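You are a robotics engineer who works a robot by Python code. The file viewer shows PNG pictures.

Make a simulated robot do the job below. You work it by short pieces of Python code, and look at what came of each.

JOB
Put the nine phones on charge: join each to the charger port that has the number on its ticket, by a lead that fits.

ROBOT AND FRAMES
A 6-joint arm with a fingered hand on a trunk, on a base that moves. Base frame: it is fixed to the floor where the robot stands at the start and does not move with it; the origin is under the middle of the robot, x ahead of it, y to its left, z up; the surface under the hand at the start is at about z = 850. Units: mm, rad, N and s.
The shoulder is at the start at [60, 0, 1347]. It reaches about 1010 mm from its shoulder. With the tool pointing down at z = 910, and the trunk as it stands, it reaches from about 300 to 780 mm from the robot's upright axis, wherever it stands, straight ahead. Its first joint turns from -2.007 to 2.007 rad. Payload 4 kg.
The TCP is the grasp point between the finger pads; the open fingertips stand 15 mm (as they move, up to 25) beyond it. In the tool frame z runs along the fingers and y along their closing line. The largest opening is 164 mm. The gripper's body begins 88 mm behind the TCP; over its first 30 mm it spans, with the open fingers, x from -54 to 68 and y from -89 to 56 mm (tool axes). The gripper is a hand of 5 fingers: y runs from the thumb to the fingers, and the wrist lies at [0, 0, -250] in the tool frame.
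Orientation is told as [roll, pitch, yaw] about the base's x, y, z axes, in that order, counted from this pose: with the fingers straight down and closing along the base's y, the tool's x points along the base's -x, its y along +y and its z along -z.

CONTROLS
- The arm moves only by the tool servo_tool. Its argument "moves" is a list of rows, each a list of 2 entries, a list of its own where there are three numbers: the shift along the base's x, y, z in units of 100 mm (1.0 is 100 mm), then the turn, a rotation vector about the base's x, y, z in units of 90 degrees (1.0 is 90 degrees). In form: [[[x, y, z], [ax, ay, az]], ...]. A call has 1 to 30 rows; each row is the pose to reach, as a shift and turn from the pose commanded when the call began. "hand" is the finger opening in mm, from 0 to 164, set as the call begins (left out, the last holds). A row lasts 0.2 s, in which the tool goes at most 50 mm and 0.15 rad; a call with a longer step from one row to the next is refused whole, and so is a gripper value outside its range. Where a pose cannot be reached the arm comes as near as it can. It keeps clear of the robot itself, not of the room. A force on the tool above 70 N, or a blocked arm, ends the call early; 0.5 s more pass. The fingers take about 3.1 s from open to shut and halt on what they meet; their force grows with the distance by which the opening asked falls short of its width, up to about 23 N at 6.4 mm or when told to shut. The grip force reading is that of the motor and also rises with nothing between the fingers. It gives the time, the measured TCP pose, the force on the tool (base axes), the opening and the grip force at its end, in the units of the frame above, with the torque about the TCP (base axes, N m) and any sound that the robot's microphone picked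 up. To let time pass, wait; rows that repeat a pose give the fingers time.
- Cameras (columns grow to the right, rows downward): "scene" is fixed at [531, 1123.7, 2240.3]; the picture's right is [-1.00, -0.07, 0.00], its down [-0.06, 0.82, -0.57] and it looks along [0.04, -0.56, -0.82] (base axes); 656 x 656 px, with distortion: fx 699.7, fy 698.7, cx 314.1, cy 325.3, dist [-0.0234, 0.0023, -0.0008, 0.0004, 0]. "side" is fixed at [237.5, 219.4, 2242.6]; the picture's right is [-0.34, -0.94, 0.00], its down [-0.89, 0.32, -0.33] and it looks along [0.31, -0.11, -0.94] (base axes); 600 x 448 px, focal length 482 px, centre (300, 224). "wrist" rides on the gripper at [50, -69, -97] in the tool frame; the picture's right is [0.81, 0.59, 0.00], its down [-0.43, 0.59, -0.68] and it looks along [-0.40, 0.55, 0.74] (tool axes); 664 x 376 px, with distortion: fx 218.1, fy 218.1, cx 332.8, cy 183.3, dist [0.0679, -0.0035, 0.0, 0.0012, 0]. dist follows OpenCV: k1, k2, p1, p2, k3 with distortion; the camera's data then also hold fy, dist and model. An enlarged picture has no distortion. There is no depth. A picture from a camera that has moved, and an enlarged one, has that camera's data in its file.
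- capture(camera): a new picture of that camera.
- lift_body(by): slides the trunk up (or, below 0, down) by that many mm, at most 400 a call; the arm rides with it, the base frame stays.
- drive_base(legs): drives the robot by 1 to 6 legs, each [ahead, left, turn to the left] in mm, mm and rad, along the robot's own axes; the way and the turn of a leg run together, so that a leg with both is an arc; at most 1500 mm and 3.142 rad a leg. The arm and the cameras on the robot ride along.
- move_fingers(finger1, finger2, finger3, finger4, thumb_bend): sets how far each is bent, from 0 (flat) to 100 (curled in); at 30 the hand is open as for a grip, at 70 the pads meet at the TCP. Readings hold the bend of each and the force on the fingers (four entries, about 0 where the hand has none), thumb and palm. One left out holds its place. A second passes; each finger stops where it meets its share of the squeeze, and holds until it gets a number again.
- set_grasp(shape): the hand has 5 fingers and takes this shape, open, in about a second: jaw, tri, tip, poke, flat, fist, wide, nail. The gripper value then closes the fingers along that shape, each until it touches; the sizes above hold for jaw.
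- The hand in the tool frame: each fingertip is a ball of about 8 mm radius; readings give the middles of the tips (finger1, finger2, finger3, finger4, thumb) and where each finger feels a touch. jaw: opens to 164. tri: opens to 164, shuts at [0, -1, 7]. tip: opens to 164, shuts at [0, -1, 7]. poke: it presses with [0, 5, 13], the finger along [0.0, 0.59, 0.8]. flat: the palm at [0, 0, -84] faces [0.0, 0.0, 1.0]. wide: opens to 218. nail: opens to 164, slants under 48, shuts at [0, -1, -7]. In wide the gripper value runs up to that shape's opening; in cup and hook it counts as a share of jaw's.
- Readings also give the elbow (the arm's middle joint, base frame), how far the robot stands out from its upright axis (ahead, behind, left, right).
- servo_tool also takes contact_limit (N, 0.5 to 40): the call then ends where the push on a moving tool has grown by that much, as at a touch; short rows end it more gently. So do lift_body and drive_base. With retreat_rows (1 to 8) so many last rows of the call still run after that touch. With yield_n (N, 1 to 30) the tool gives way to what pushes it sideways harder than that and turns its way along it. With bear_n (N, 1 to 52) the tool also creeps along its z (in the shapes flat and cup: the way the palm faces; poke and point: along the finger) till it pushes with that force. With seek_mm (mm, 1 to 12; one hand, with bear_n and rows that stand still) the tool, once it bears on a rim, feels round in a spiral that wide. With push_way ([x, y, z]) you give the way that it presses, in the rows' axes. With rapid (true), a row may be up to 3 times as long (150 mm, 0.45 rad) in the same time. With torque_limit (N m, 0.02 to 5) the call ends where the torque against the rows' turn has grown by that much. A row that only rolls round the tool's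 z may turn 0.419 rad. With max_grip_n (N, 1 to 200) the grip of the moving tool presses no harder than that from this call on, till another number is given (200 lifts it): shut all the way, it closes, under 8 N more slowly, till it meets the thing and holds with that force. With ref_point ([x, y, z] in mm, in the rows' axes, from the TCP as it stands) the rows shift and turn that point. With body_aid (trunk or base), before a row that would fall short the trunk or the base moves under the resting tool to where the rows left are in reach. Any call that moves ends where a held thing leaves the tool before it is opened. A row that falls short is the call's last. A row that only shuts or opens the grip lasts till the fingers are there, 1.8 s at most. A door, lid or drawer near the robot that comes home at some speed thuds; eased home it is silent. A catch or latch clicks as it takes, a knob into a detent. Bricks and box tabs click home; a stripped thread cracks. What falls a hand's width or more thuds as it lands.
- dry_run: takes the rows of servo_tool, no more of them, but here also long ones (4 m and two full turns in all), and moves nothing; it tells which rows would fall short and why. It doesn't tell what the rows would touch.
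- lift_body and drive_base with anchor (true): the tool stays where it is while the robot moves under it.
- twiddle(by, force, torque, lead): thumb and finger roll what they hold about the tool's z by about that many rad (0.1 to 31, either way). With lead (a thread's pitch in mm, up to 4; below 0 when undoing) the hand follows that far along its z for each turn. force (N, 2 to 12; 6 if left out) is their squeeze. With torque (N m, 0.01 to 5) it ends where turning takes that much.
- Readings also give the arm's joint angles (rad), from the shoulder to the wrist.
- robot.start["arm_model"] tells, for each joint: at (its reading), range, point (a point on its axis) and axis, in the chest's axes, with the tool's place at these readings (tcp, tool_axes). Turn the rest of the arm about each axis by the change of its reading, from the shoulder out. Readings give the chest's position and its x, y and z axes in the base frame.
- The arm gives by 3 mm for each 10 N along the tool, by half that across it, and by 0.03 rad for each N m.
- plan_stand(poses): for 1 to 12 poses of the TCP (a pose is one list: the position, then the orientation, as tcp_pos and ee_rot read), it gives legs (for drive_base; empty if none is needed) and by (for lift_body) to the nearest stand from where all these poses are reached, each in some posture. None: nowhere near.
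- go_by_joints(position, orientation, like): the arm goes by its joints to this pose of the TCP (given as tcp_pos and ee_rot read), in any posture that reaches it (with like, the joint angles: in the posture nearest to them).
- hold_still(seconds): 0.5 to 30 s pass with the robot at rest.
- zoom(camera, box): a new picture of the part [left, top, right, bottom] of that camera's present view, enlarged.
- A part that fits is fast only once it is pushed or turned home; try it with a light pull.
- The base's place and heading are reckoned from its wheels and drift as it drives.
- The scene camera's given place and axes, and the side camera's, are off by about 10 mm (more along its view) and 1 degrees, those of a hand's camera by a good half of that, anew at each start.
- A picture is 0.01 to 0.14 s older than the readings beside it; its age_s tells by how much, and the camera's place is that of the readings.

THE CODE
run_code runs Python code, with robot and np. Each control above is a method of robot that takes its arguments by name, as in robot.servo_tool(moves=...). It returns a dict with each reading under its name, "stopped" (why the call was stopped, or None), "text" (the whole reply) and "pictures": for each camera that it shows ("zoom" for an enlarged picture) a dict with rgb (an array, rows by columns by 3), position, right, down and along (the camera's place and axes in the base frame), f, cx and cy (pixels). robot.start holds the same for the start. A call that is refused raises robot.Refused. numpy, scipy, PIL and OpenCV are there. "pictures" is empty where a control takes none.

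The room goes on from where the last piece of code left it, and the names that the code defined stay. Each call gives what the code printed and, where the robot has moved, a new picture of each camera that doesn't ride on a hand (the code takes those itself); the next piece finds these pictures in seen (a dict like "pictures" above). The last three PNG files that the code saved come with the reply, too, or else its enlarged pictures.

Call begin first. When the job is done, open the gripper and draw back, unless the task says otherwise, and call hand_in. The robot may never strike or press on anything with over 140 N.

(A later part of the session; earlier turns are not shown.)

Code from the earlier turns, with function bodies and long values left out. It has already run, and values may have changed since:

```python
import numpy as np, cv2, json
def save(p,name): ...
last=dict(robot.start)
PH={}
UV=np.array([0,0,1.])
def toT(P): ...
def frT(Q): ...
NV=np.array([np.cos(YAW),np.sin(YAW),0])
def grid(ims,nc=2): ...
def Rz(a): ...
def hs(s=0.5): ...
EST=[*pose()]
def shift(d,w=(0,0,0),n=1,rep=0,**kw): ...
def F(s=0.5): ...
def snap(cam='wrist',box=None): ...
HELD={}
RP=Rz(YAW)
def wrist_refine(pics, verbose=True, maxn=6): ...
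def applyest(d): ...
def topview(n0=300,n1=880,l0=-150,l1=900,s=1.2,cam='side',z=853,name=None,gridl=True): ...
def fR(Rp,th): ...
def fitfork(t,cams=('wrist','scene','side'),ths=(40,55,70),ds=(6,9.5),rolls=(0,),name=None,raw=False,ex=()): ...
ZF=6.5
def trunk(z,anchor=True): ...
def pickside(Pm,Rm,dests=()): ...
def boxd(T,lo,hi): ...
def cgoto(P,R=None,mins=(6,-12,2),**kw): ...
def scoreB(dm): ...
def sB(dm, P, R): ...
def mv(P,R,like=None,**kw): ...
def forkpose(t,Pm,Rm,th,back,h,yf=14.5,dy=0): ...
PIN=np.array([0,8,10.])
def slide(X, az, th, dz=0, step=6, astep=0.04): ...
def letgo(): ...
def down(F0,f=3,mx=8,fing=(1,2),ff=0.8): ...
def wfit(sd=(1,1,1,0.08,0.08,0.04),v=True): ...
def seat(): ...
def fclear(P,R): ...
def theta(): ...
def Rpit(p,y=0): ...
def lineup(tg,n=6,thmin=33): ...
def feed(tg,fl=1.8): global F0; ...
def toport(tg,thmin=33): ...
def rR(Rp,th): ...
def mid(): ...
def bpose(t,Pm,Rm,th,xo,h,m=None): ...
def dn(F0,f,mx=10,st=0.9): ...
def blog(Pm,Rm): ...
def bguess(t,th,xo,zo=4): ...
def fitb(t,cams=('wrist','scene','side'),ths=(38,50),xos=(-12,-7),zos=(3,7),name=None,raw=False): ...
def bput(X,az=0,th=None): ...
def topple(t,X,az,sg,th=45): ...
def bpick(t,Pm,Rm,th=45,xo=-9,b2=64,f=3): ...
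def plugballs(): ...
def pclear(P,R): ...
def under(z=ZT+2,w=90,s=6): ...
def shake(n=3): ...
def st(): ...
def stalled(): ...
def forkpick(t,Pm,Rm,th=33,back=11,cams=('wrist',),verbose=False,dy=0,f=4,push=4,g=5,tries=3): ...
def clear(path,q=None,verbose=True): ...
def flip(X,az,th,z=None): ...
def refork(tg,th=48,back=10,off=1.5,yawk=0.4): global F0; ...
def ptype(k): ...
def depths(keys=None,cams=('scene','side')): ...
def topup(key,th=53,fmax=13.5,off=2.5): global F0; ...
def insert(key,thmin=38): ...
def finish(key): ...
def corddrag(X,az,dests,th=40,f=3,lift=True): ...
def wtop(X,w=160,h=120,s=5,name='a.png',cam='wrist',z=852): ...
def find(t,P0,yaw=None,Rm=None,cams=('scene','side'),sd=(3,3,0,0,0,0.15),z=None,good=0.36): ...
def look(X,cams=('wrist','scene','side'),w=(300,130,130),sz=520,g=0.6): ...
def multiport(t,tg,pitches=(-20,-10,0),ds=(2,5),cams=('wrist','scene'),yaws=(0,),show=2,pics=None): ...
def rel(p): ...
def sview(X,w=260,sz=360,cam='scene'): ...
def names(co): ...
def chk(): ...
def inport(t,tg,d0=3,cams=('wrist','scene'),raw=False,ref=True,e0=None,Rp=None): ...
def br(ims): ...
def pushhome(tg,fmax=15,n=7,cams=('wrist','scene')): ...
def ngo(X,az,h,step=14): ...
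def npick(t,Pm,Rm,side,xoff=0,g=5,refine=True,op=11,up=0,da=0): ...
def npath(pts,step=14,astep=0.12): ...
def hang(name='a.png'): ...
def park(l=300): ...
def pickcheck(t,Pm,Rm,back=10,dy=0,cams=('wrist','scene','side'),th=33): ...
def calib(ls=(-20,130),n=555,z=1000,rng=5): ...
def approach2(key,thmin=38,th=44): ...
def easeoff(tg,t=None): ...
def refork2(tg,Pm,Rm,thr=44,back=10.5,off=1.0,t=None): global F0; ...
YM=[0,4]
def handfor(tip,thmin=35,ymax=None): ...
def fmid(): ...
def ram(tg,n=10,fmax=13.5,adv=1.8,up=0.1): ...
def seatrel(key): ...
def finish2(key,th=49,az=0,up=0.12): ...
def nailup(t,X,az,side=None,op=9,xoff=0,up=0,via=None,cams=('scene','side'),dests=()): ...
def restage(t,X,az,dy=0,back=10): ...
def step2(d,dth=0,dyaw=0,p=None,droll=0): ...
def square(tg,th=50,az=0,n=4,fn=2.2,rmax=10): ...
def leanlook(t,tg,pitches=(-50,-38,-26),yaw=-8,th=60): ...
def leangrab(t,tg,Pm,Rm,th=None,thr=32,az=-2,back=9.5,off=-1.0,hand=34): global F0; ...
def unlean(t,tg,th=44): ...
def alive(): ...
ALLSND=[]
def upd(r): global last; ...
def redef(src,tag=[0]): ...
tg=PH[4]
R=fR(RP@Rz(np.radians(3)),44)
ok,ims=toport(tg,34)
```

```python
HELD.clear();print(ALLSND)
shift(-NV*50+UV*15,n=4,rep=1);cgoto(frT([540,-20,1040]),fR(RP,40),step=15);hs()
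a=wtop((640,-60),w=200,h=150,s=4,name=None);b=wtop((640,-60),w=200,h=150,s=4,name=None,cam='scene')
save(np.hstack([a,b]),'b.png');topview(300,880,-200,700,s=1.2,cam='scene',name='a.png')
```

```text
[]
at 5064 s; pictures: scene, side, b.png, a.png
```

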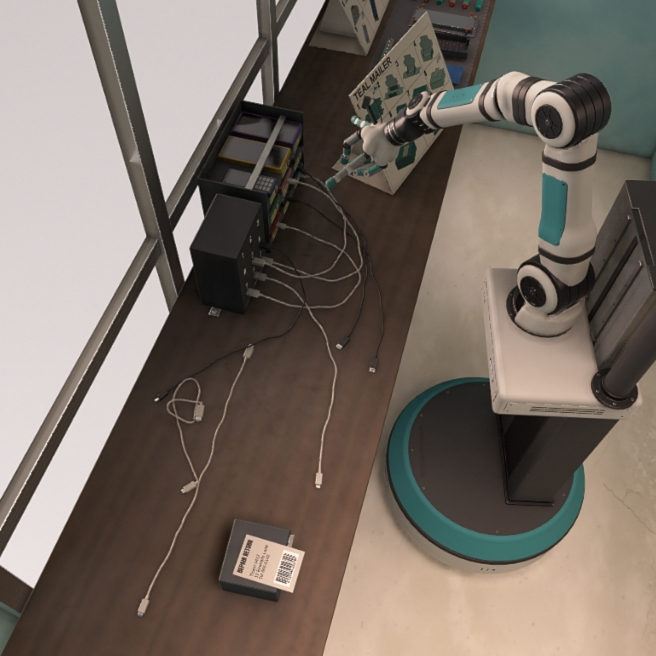

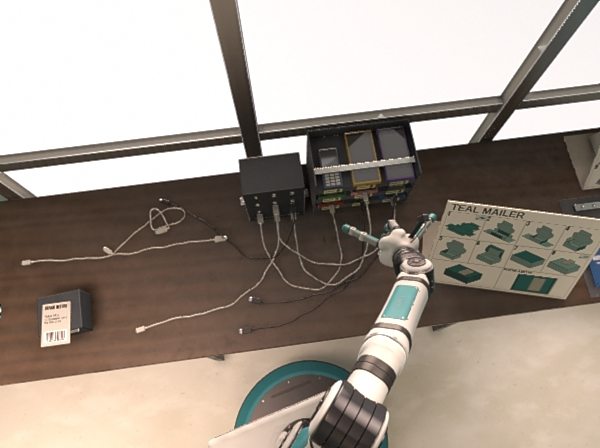

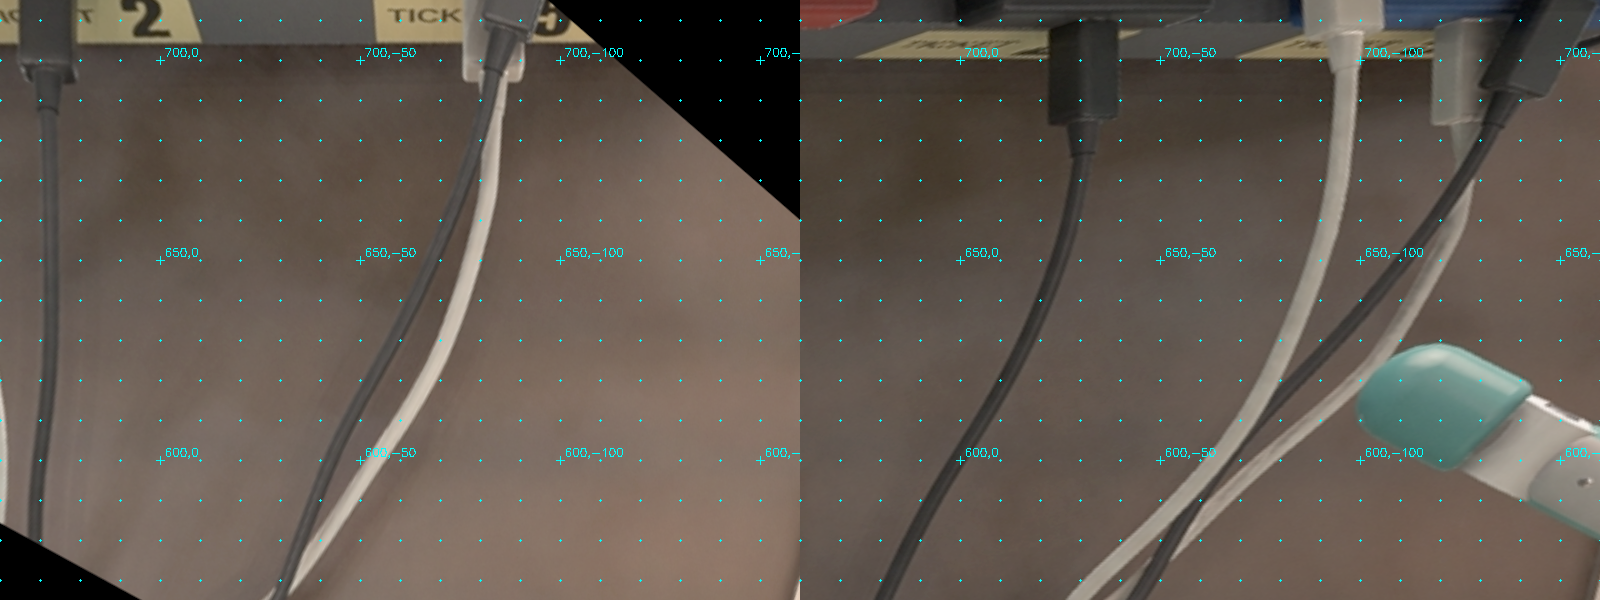

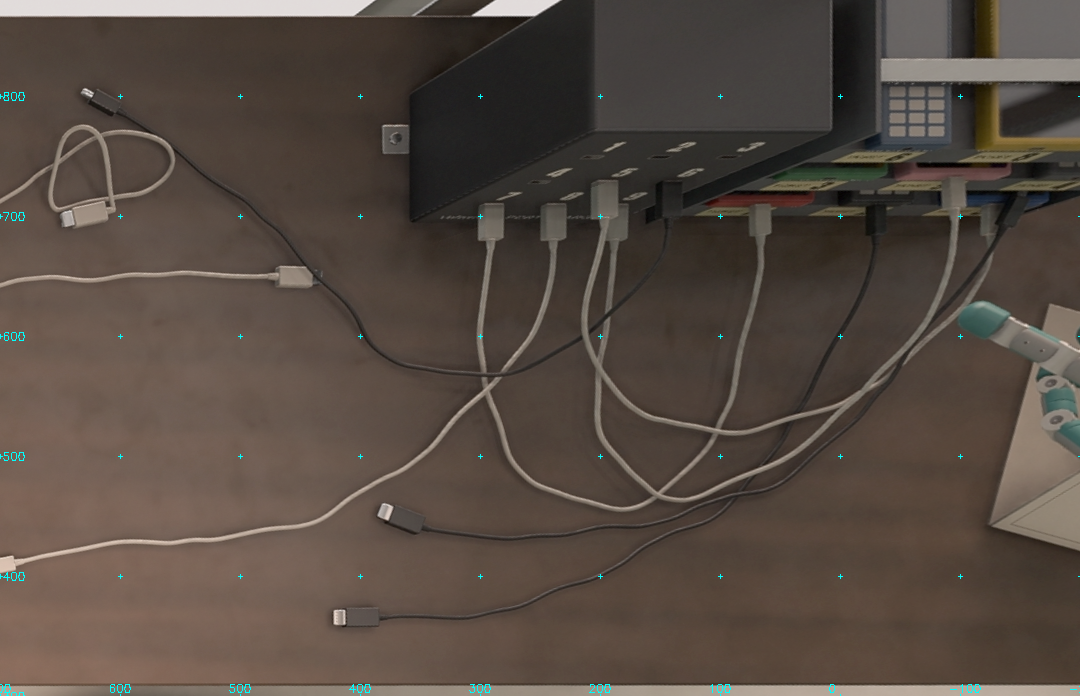

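```python
X0=frT([690,-84,915])
save(np.hstack(look(X0,w=(300,200,200))),'a.png')
print(PIN,ZF)
```

```text
[ 0.  8. 10.] 6.5
at 5064 s; pictures: a.png
```

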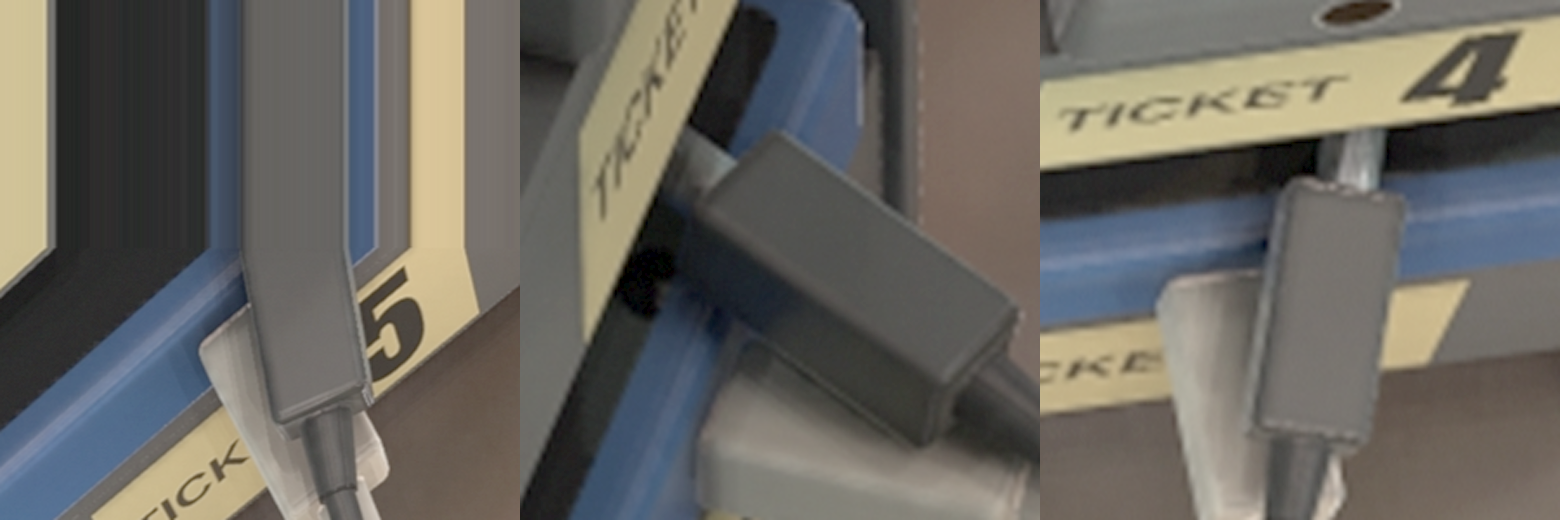

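```python
cgoto(frT([480,100,1070]),step=25)
Pm0=frT([447,367,854]);Rm0=RP@Rz(np.radians(66))
print(pickside(Pm0,Rm0,[((490,670),80)]))
ok=nailup('A',(447,367),66,via=(440,360,1020),dests=[((490,670),80)]);print(ok)
```

```text
(np.float64(5.929704445421287), -1, array([-0.01,  0.28,  0.  ,  2.2 , -0.  ,  0.66, -2.47]))
find A [446.39 363.09 854.  ] [ 0.   0.  68.9] 0.46 2
follow err 4.2 time: 5074.0
tcp_pos: [505.9, 264.4, 1019.2]
ee_rot: [-0.004, -0.003, 1.003]
wrist_force: [0.1, 0.6, 0.2]
ft_torque: [0.01, 0.02, -0.03]
grip_width: 7
find A [444.46 359.77 854.  ] [ 0.   0.  68.6] 0.27 9
down [444.7 361.  846.4] [0.0, 2.2, 1.8, 0.0, 1.3, 0.0]
held 17.1 [0.0, 1.9, 1.8, 0.0, 3.6, 0.0] None
[ 0.    0.37  0.    2.22 -0.    0.55 -2.53]
True
at 5093 s; pictures: scene, side, a.png
```

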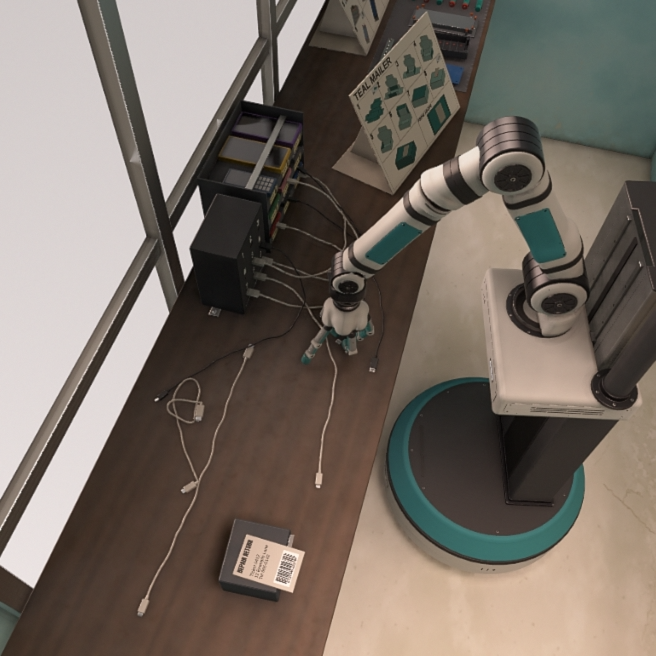

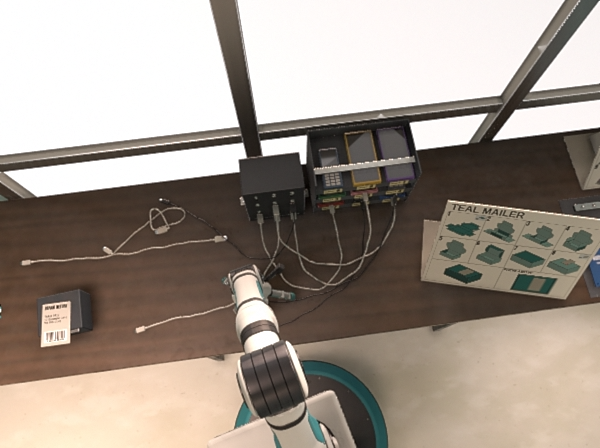

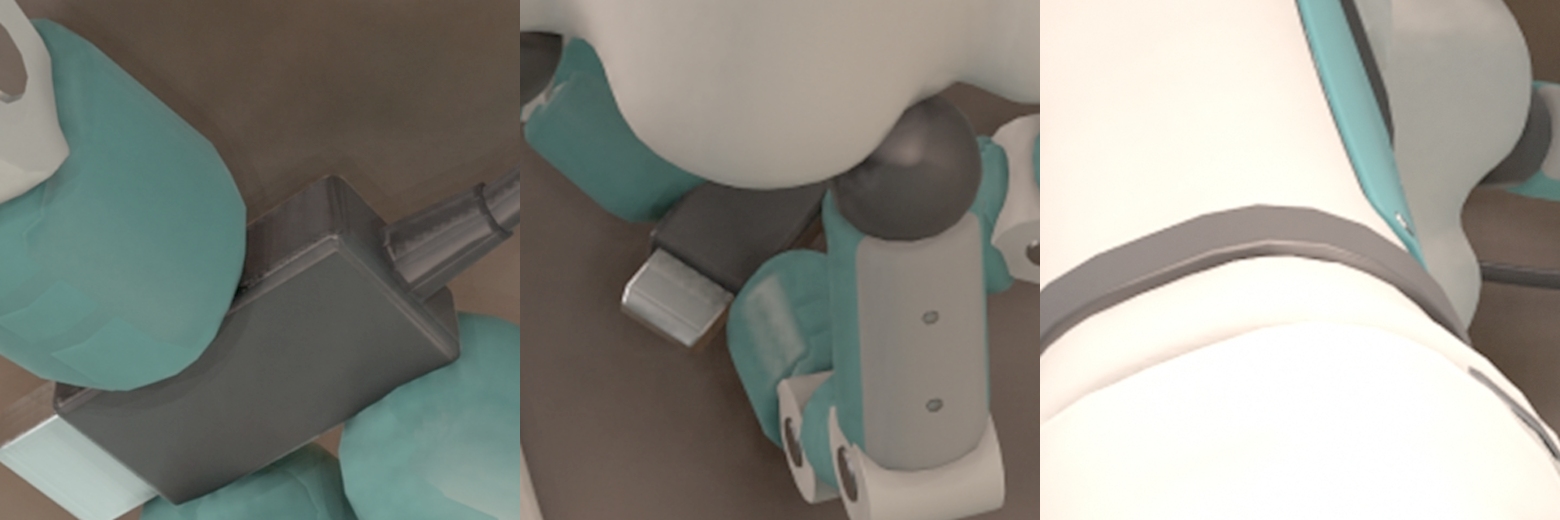

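```python
npath([((370,380),85,70),((350,450),95,70)],step=8)
a=topview(300,740,-200,700,s=1.2,cam='scene')
npath([((370,540),90,70)],step=8)
b=topview(300,740,-200,700,s=1.2,cam='scene');save(np.vstack([a,b]),'a.png')
```

```text
npath [350. 450. 920.] [-0.31  0.13  0.    2.39 -0.    0.62 -2.68] 16.8 [0.0, 2.3, 2.1, 0.0, 4.3] None
npath [370. 541. 920.] [-0.46  0.28  0.    2.17  0.    0.68 -2.45] 17.2 [0.0, 2.3, 2.1, 0.0, 4.4] None
at 5102 s; pictures: scene, side, a.png
```

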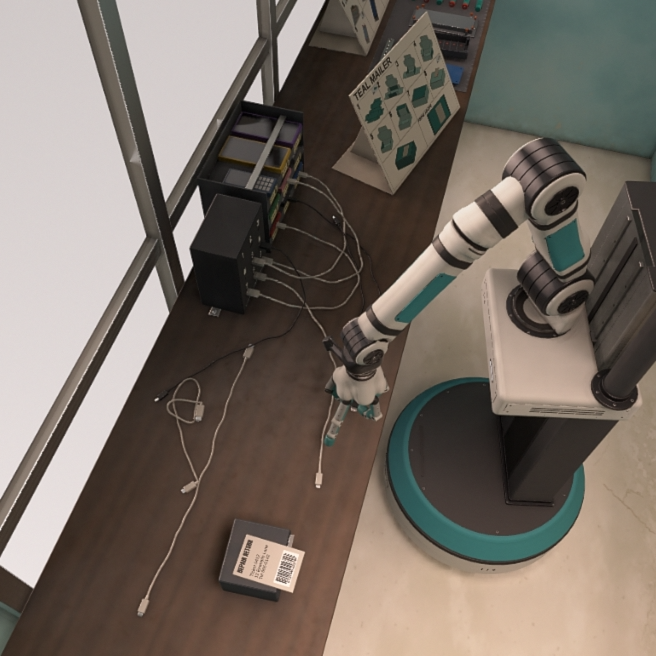

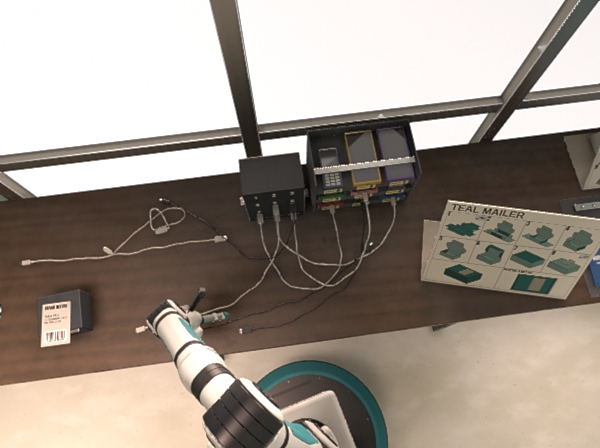

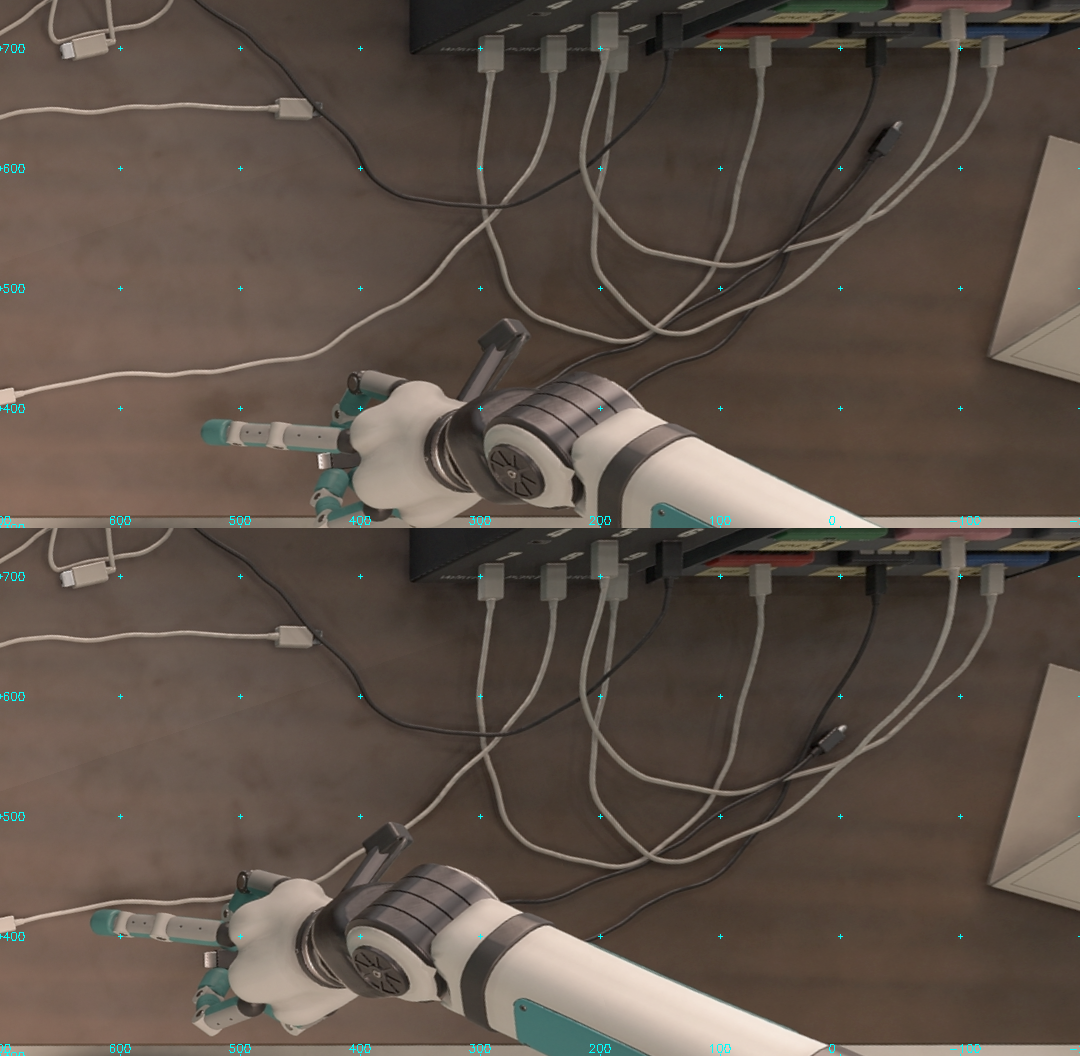

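```python
npath([((290,600),100,60),((300,680),95,50)],step=8)
a=topview(300,740,-200,700,s=1.2,cam='scene');save(a,'a.png')
```

```text
npath [300. 680. 900.] [-0.78  0.45  0.    1.98 -0.    0.71 -2.2 ] 16.7 [0.1, 1.7, 2.3, 0.1, 4.2] None
at 5109 s; pictures: scene, side, a.png
```

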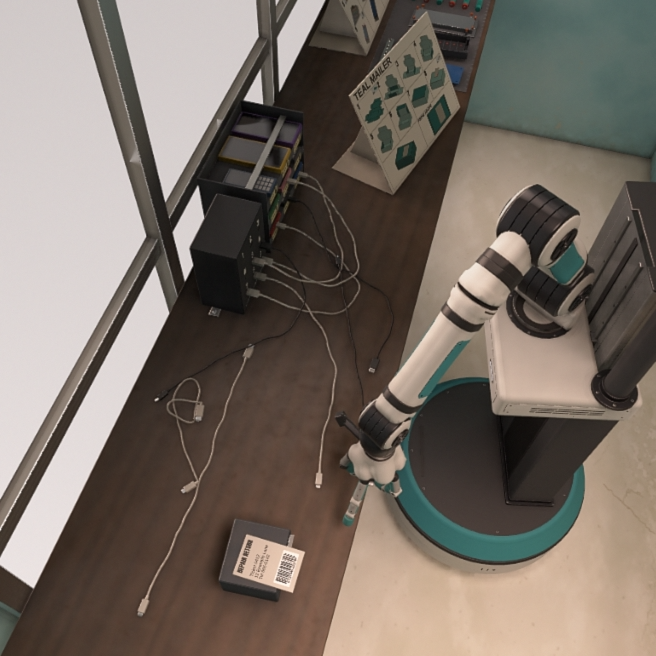

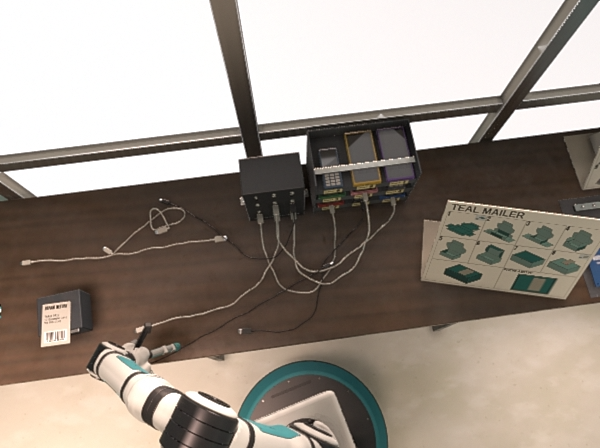

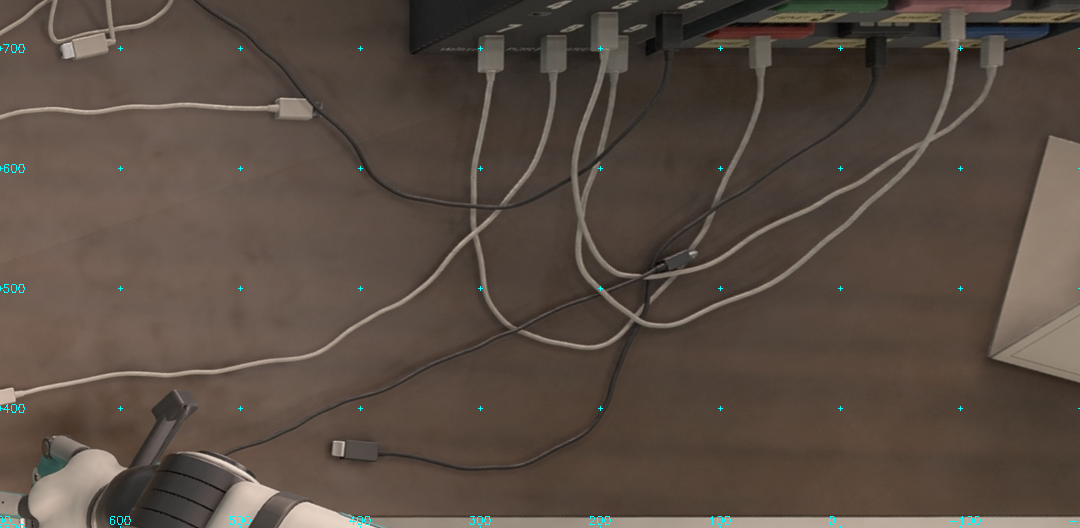

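```python
a=wtop((500,160),w=200,h=150,s=4,name=None,cam='side');b=wtop((500,160),w=200,h=150,s=4,name=None,cam='scene')
save(np.hstack([a,b]),'b.png')
save(np.hstack(look(frT([515,150,862]),cams=('scene','side'),w=(300,300),sz=700)),'a.png')
```

```text
at 5109 s; pictures: b.png, a.png
```

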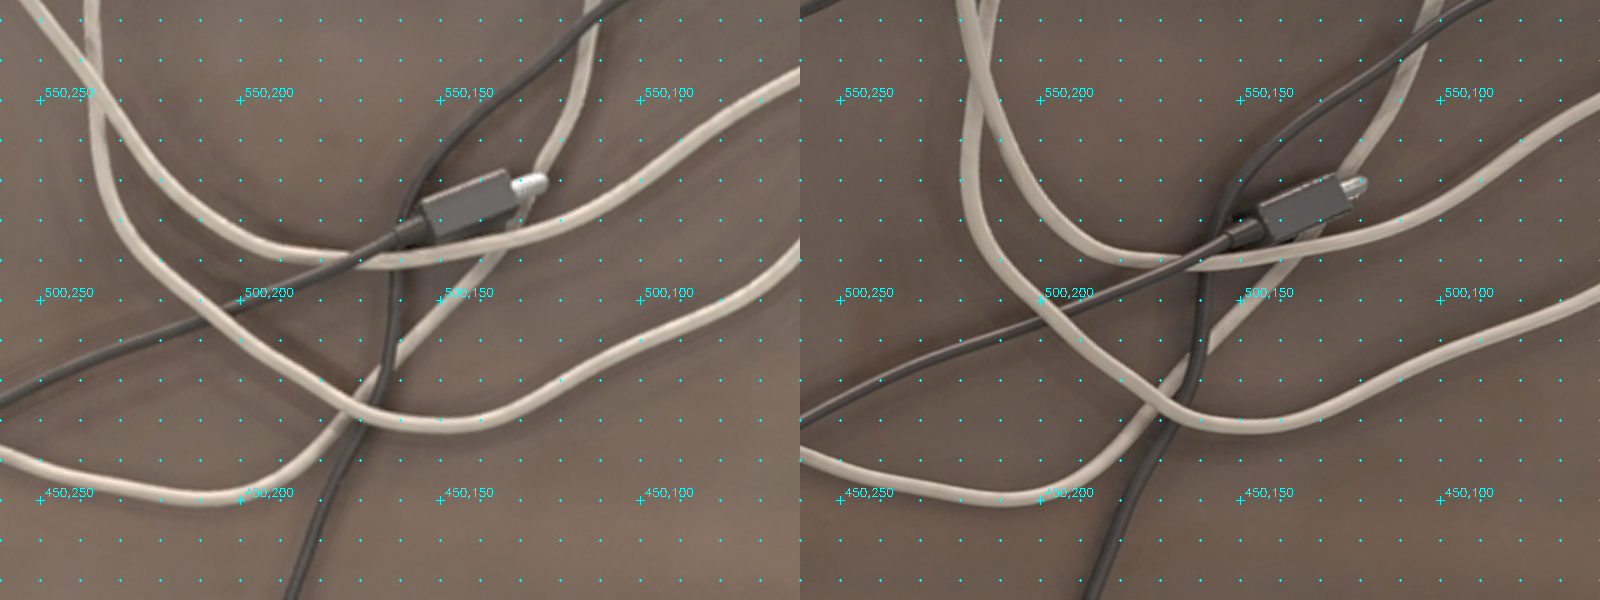

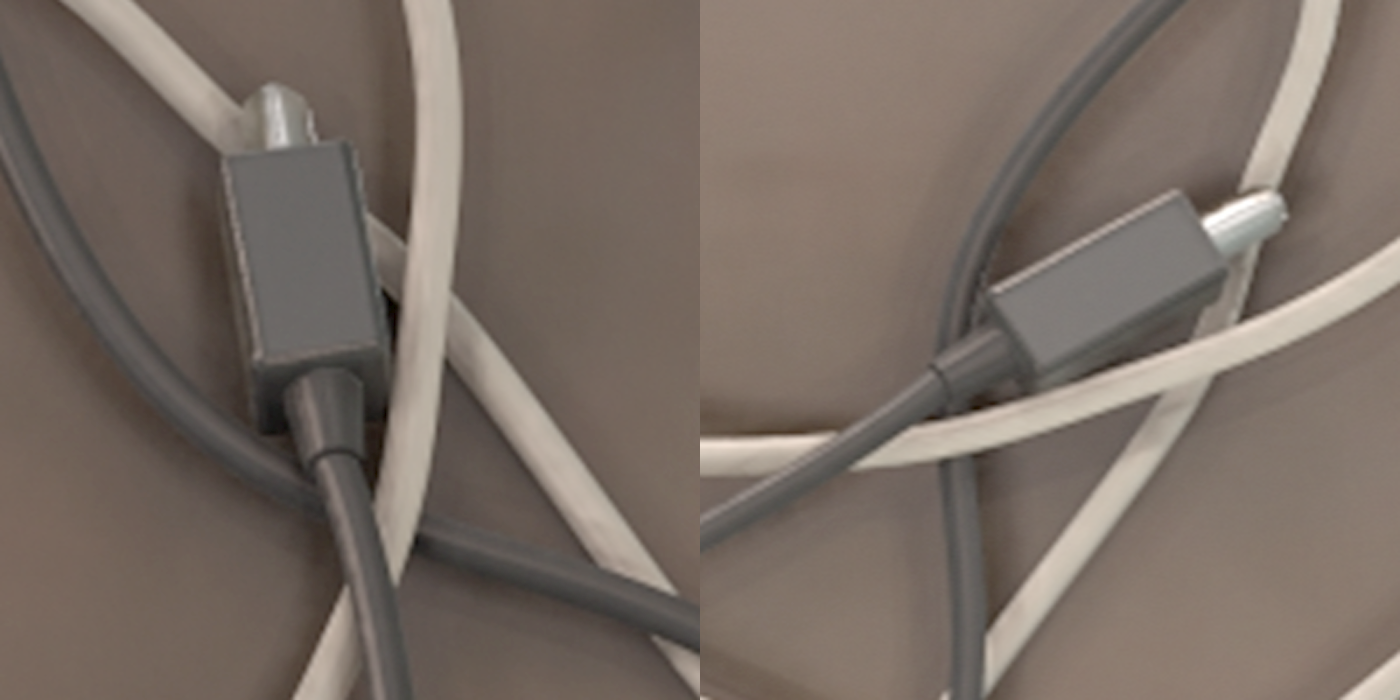

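```python
npath([((310,660),92,190),((320,720),92,200)],step=8)
a=topview(300,740,-200,700,s=1.2,cam='scene');print(F().round(2))
npath([((340,780),90,170)],step=8)
b=topview(300,740,-200,700,s=1.2,cam='scene');print(F().round(2));save(np.vstack([a,b]),'a.png')
```

```text
npath [ 320.  720. 1050.] [-0.79  0.32  0.    1.73 -0.    1.09 -2.14] 17.0 [0.0, 1.7, 2.2, 0.1, 4.0] None
[ 0.2  -0.37 -0.43]
npath [ 340.  780. 1020.] [-0.81  0.52  0.    1.51 -0.    1.1  -2.09] 16.6 [0.2, 1.4, 2.0, 0.1, 3.6] None
[ 0.5  -0.18 -0.32]
at 5120 s; pictures: scene, side, a.png
```

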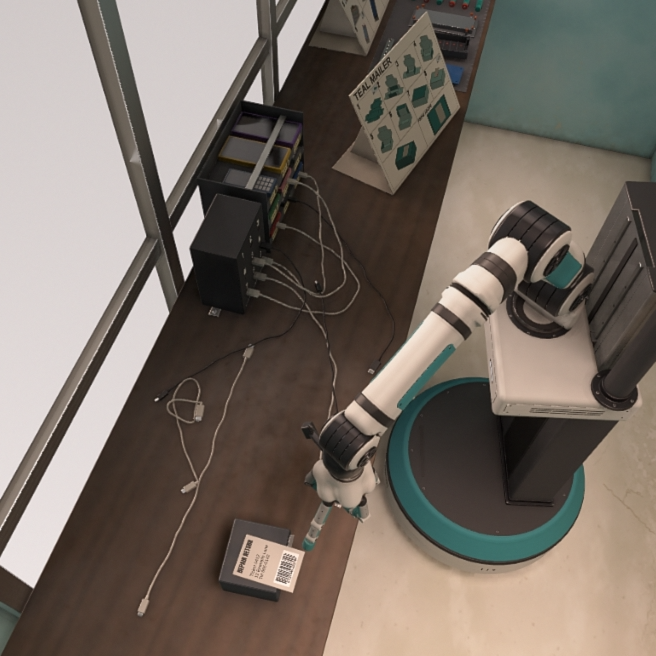

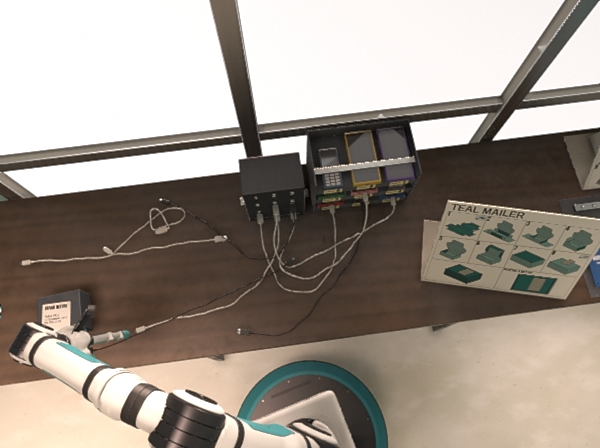

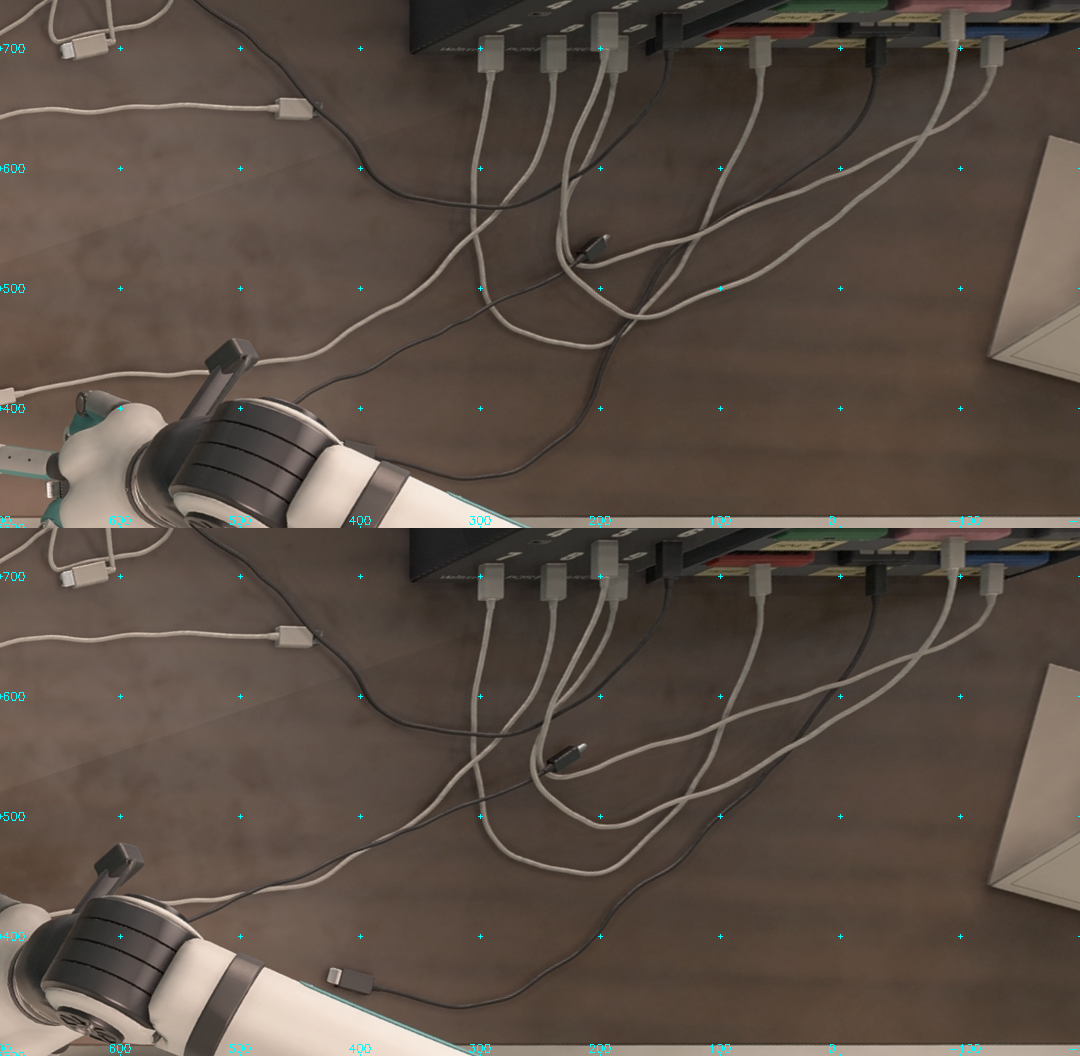

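```python
X0=frT([520,262,900])
save(np.hstack(look(X0,cams=('scene','side'),w=(440,440),sz=700)),'a.png')
print(F(1.0).round(2))
```

```text
[ 0.01 -0.57 -0.13]
at 5121 s; pictures: scene, side, a.png
```

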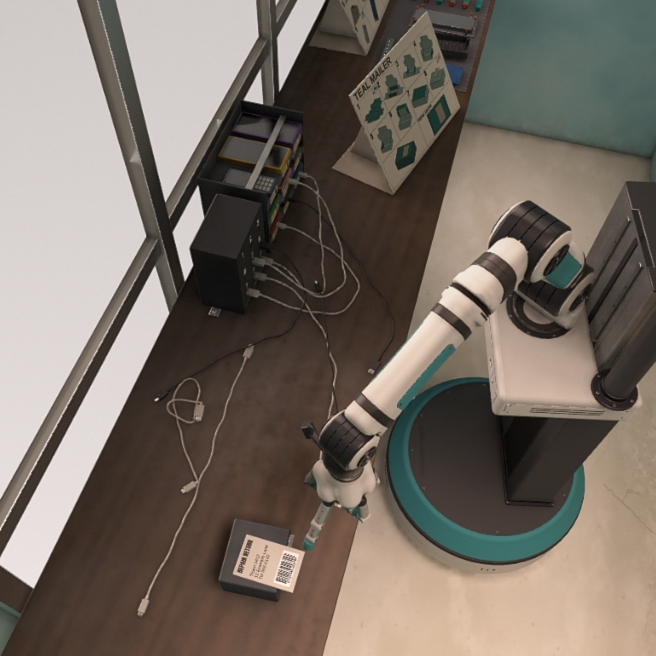

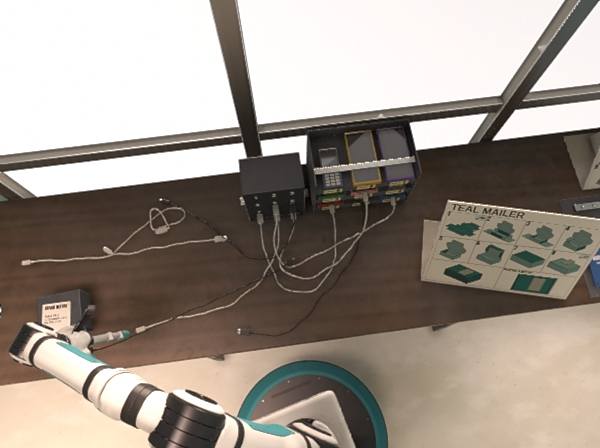

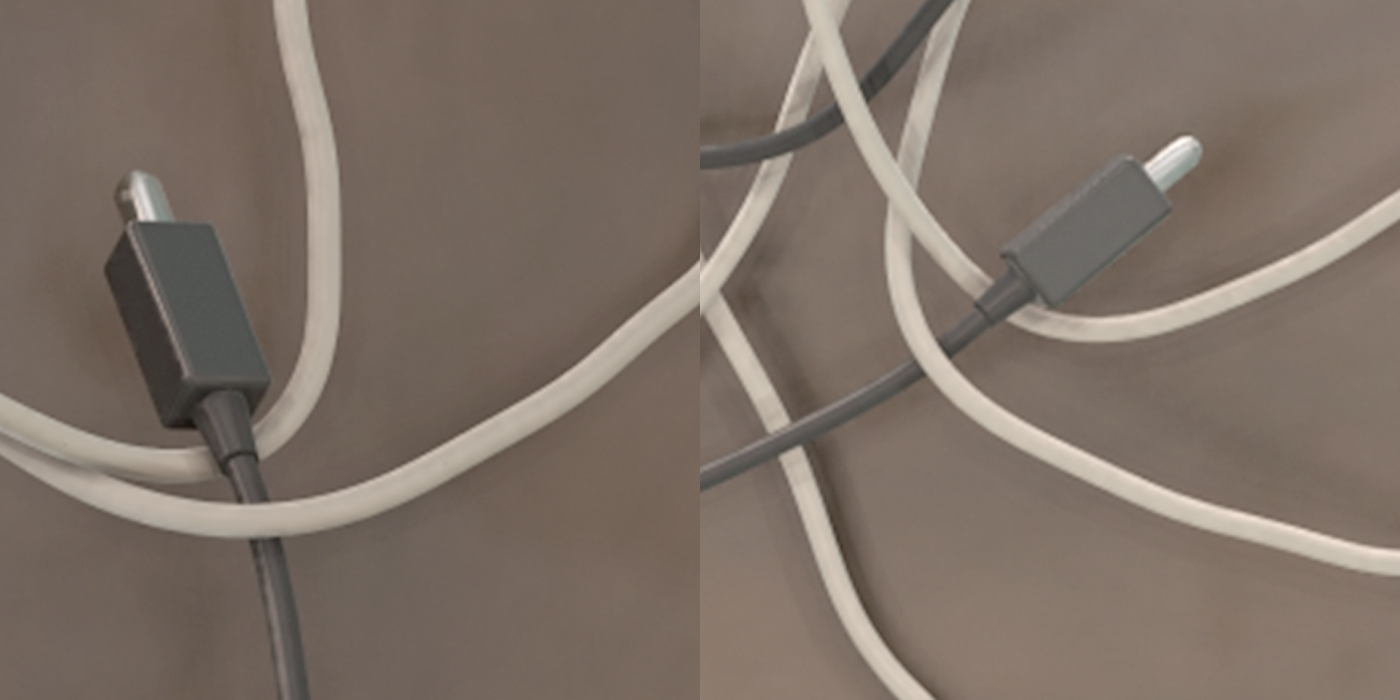

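```python
ims=[]
for p in [((350,750),90,270),((348,762),90,280),((345,774),90,285)]:
    npath([p],step=8);Fm=F(1.0);print(Fm.round(2));ims+=look(X0,cams=('scene',),w=(500,),sz=500)
    if np.linalg.norm(Fm)>1.5: break
save(np.hstack(ims),'a.png')
```

```text
npath [ 350.  750. 1120.] [-0.77  0.38  0.    1.47 -0.    1.29 -2.13] 16.6 [0.0, 2.0, 2.1, 0.1, 4.1] None
[ 0.33 -0.78 -0.55]
npath [ 348.  762. 1130.] [-0.78  0.4   0.    1.41 -0.    1.33 -2.12] 16.7 [0.0, 2.2, 1.7, 0.1, 4.2] None
[ 0.05 -0.87 -0.38]
npath [ 345.  774. 1135.] [-0.8   0.43  0.    1.36 -0.    1.35 -2.1 ] 16.8 [0.0, 2.2, 2.0, 0.0, 4.2] None
[ 0.06 -0.98 -0.66]
at 5133 s; pictures: scene, side, a.png
```

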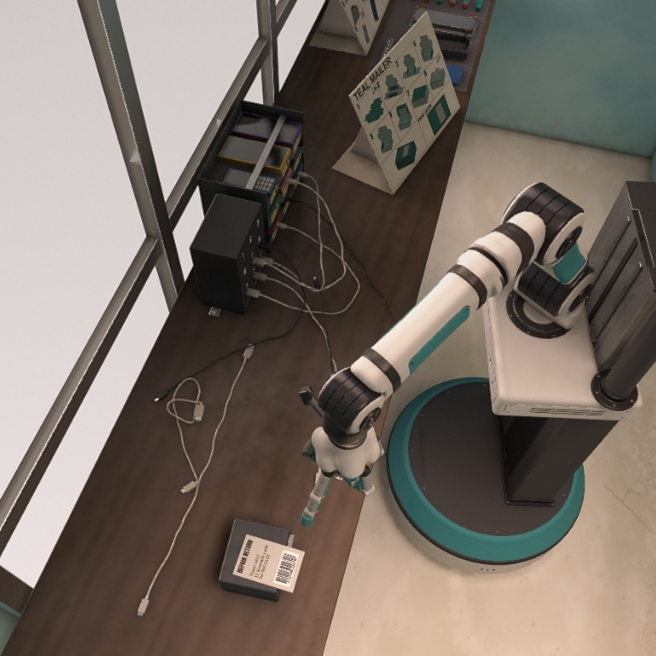

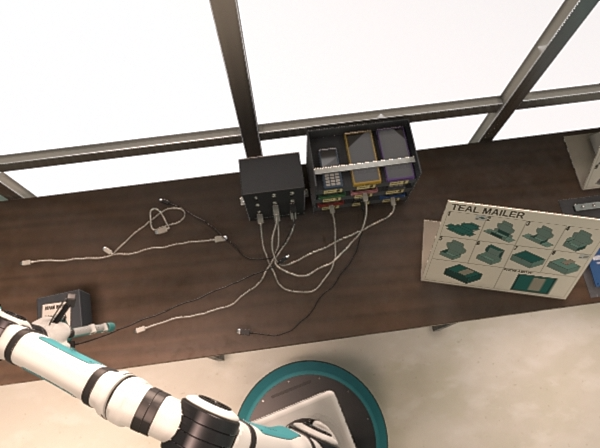

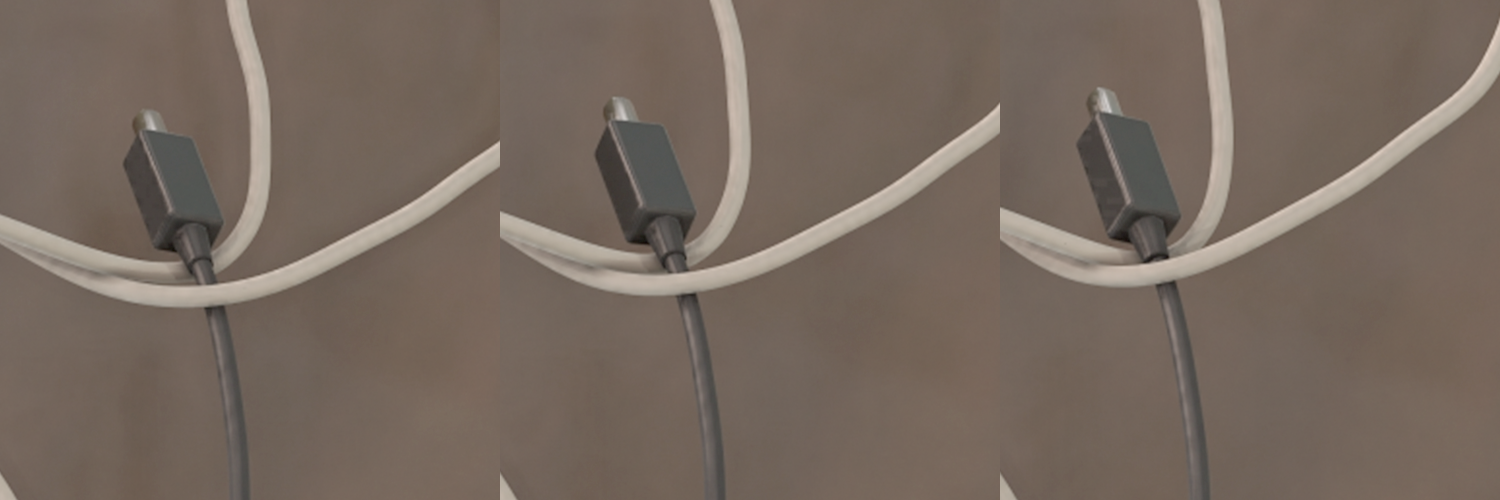

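```python
npath([((400,600),80,280),((470,400),70,290)],step=14)
print(F().round(2))
topview(300,740,-200,700,s=1.2,cam='scene',name='a.png')
```

```text
npath [ 470.  400. 1140.] [-0.06  0.02  0.    1.88 -0.    1.25 -2.49] 15.1 [0.0, 2.1, 2.2, 0.0, 4.5] None
[-0.05  0.01 -0.18]
at 5141 s; pictures: scene, side, a.png
```

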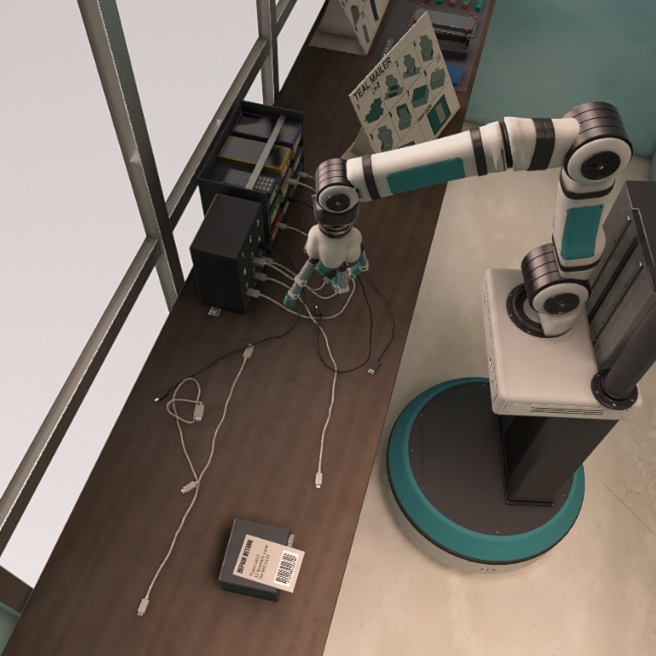

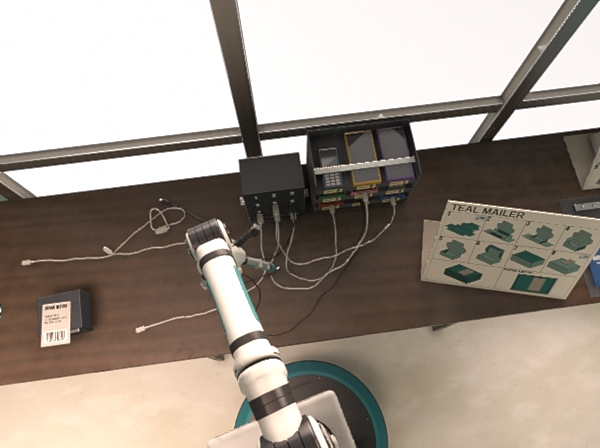

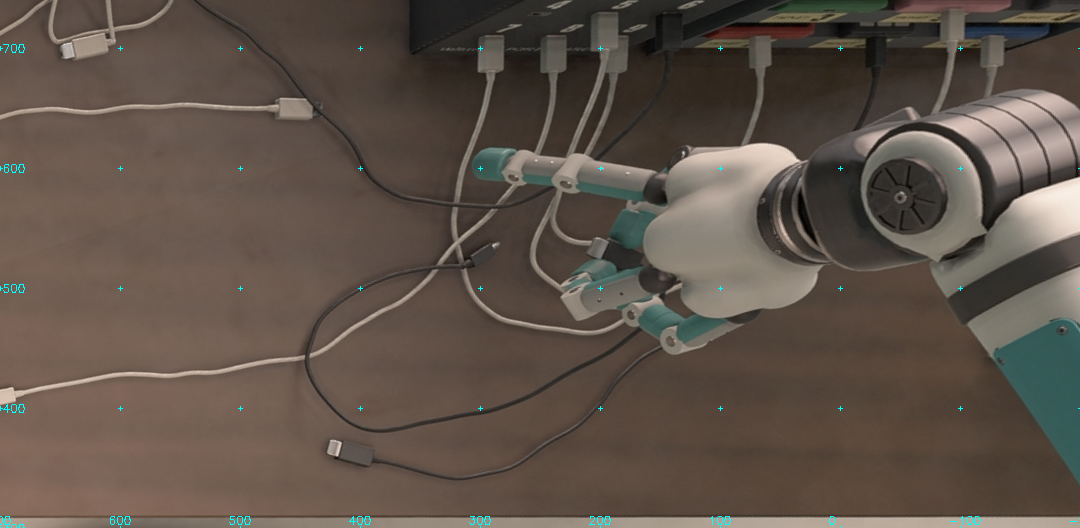

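```python
npath([((500,330),60,295)],step=14)
trunk(1450,anchor=False);hs();print(toT(EST[0]).round(),last['grip_width'],last['finger forces'],last['trunk travel left (down, up)'])
def tri2(uv1,uv2,c1='scene',c2='side'):
    pass
s1=snap('scene');s2=snap('side')
save(np.hstack(look(frT([505,325,900]),cams=('scene','side'),w=(600,440),sz=600)),'a.png')
```

```text
npath [ 500.  329. 1145.] [ 0.1   0.05  0.    1.82 -0.    1.27 -2.48] 15.1 [0.0, 2.1, 2.1, 0.1, 4.3] None
[ 500.  328. 1463.] 15.2 [0.0, 2.9, 2.2, 0.0, 4.9, 0.0] [-977.0, 13.0]
at 5150 s; pictures: scene, side, a.png
```

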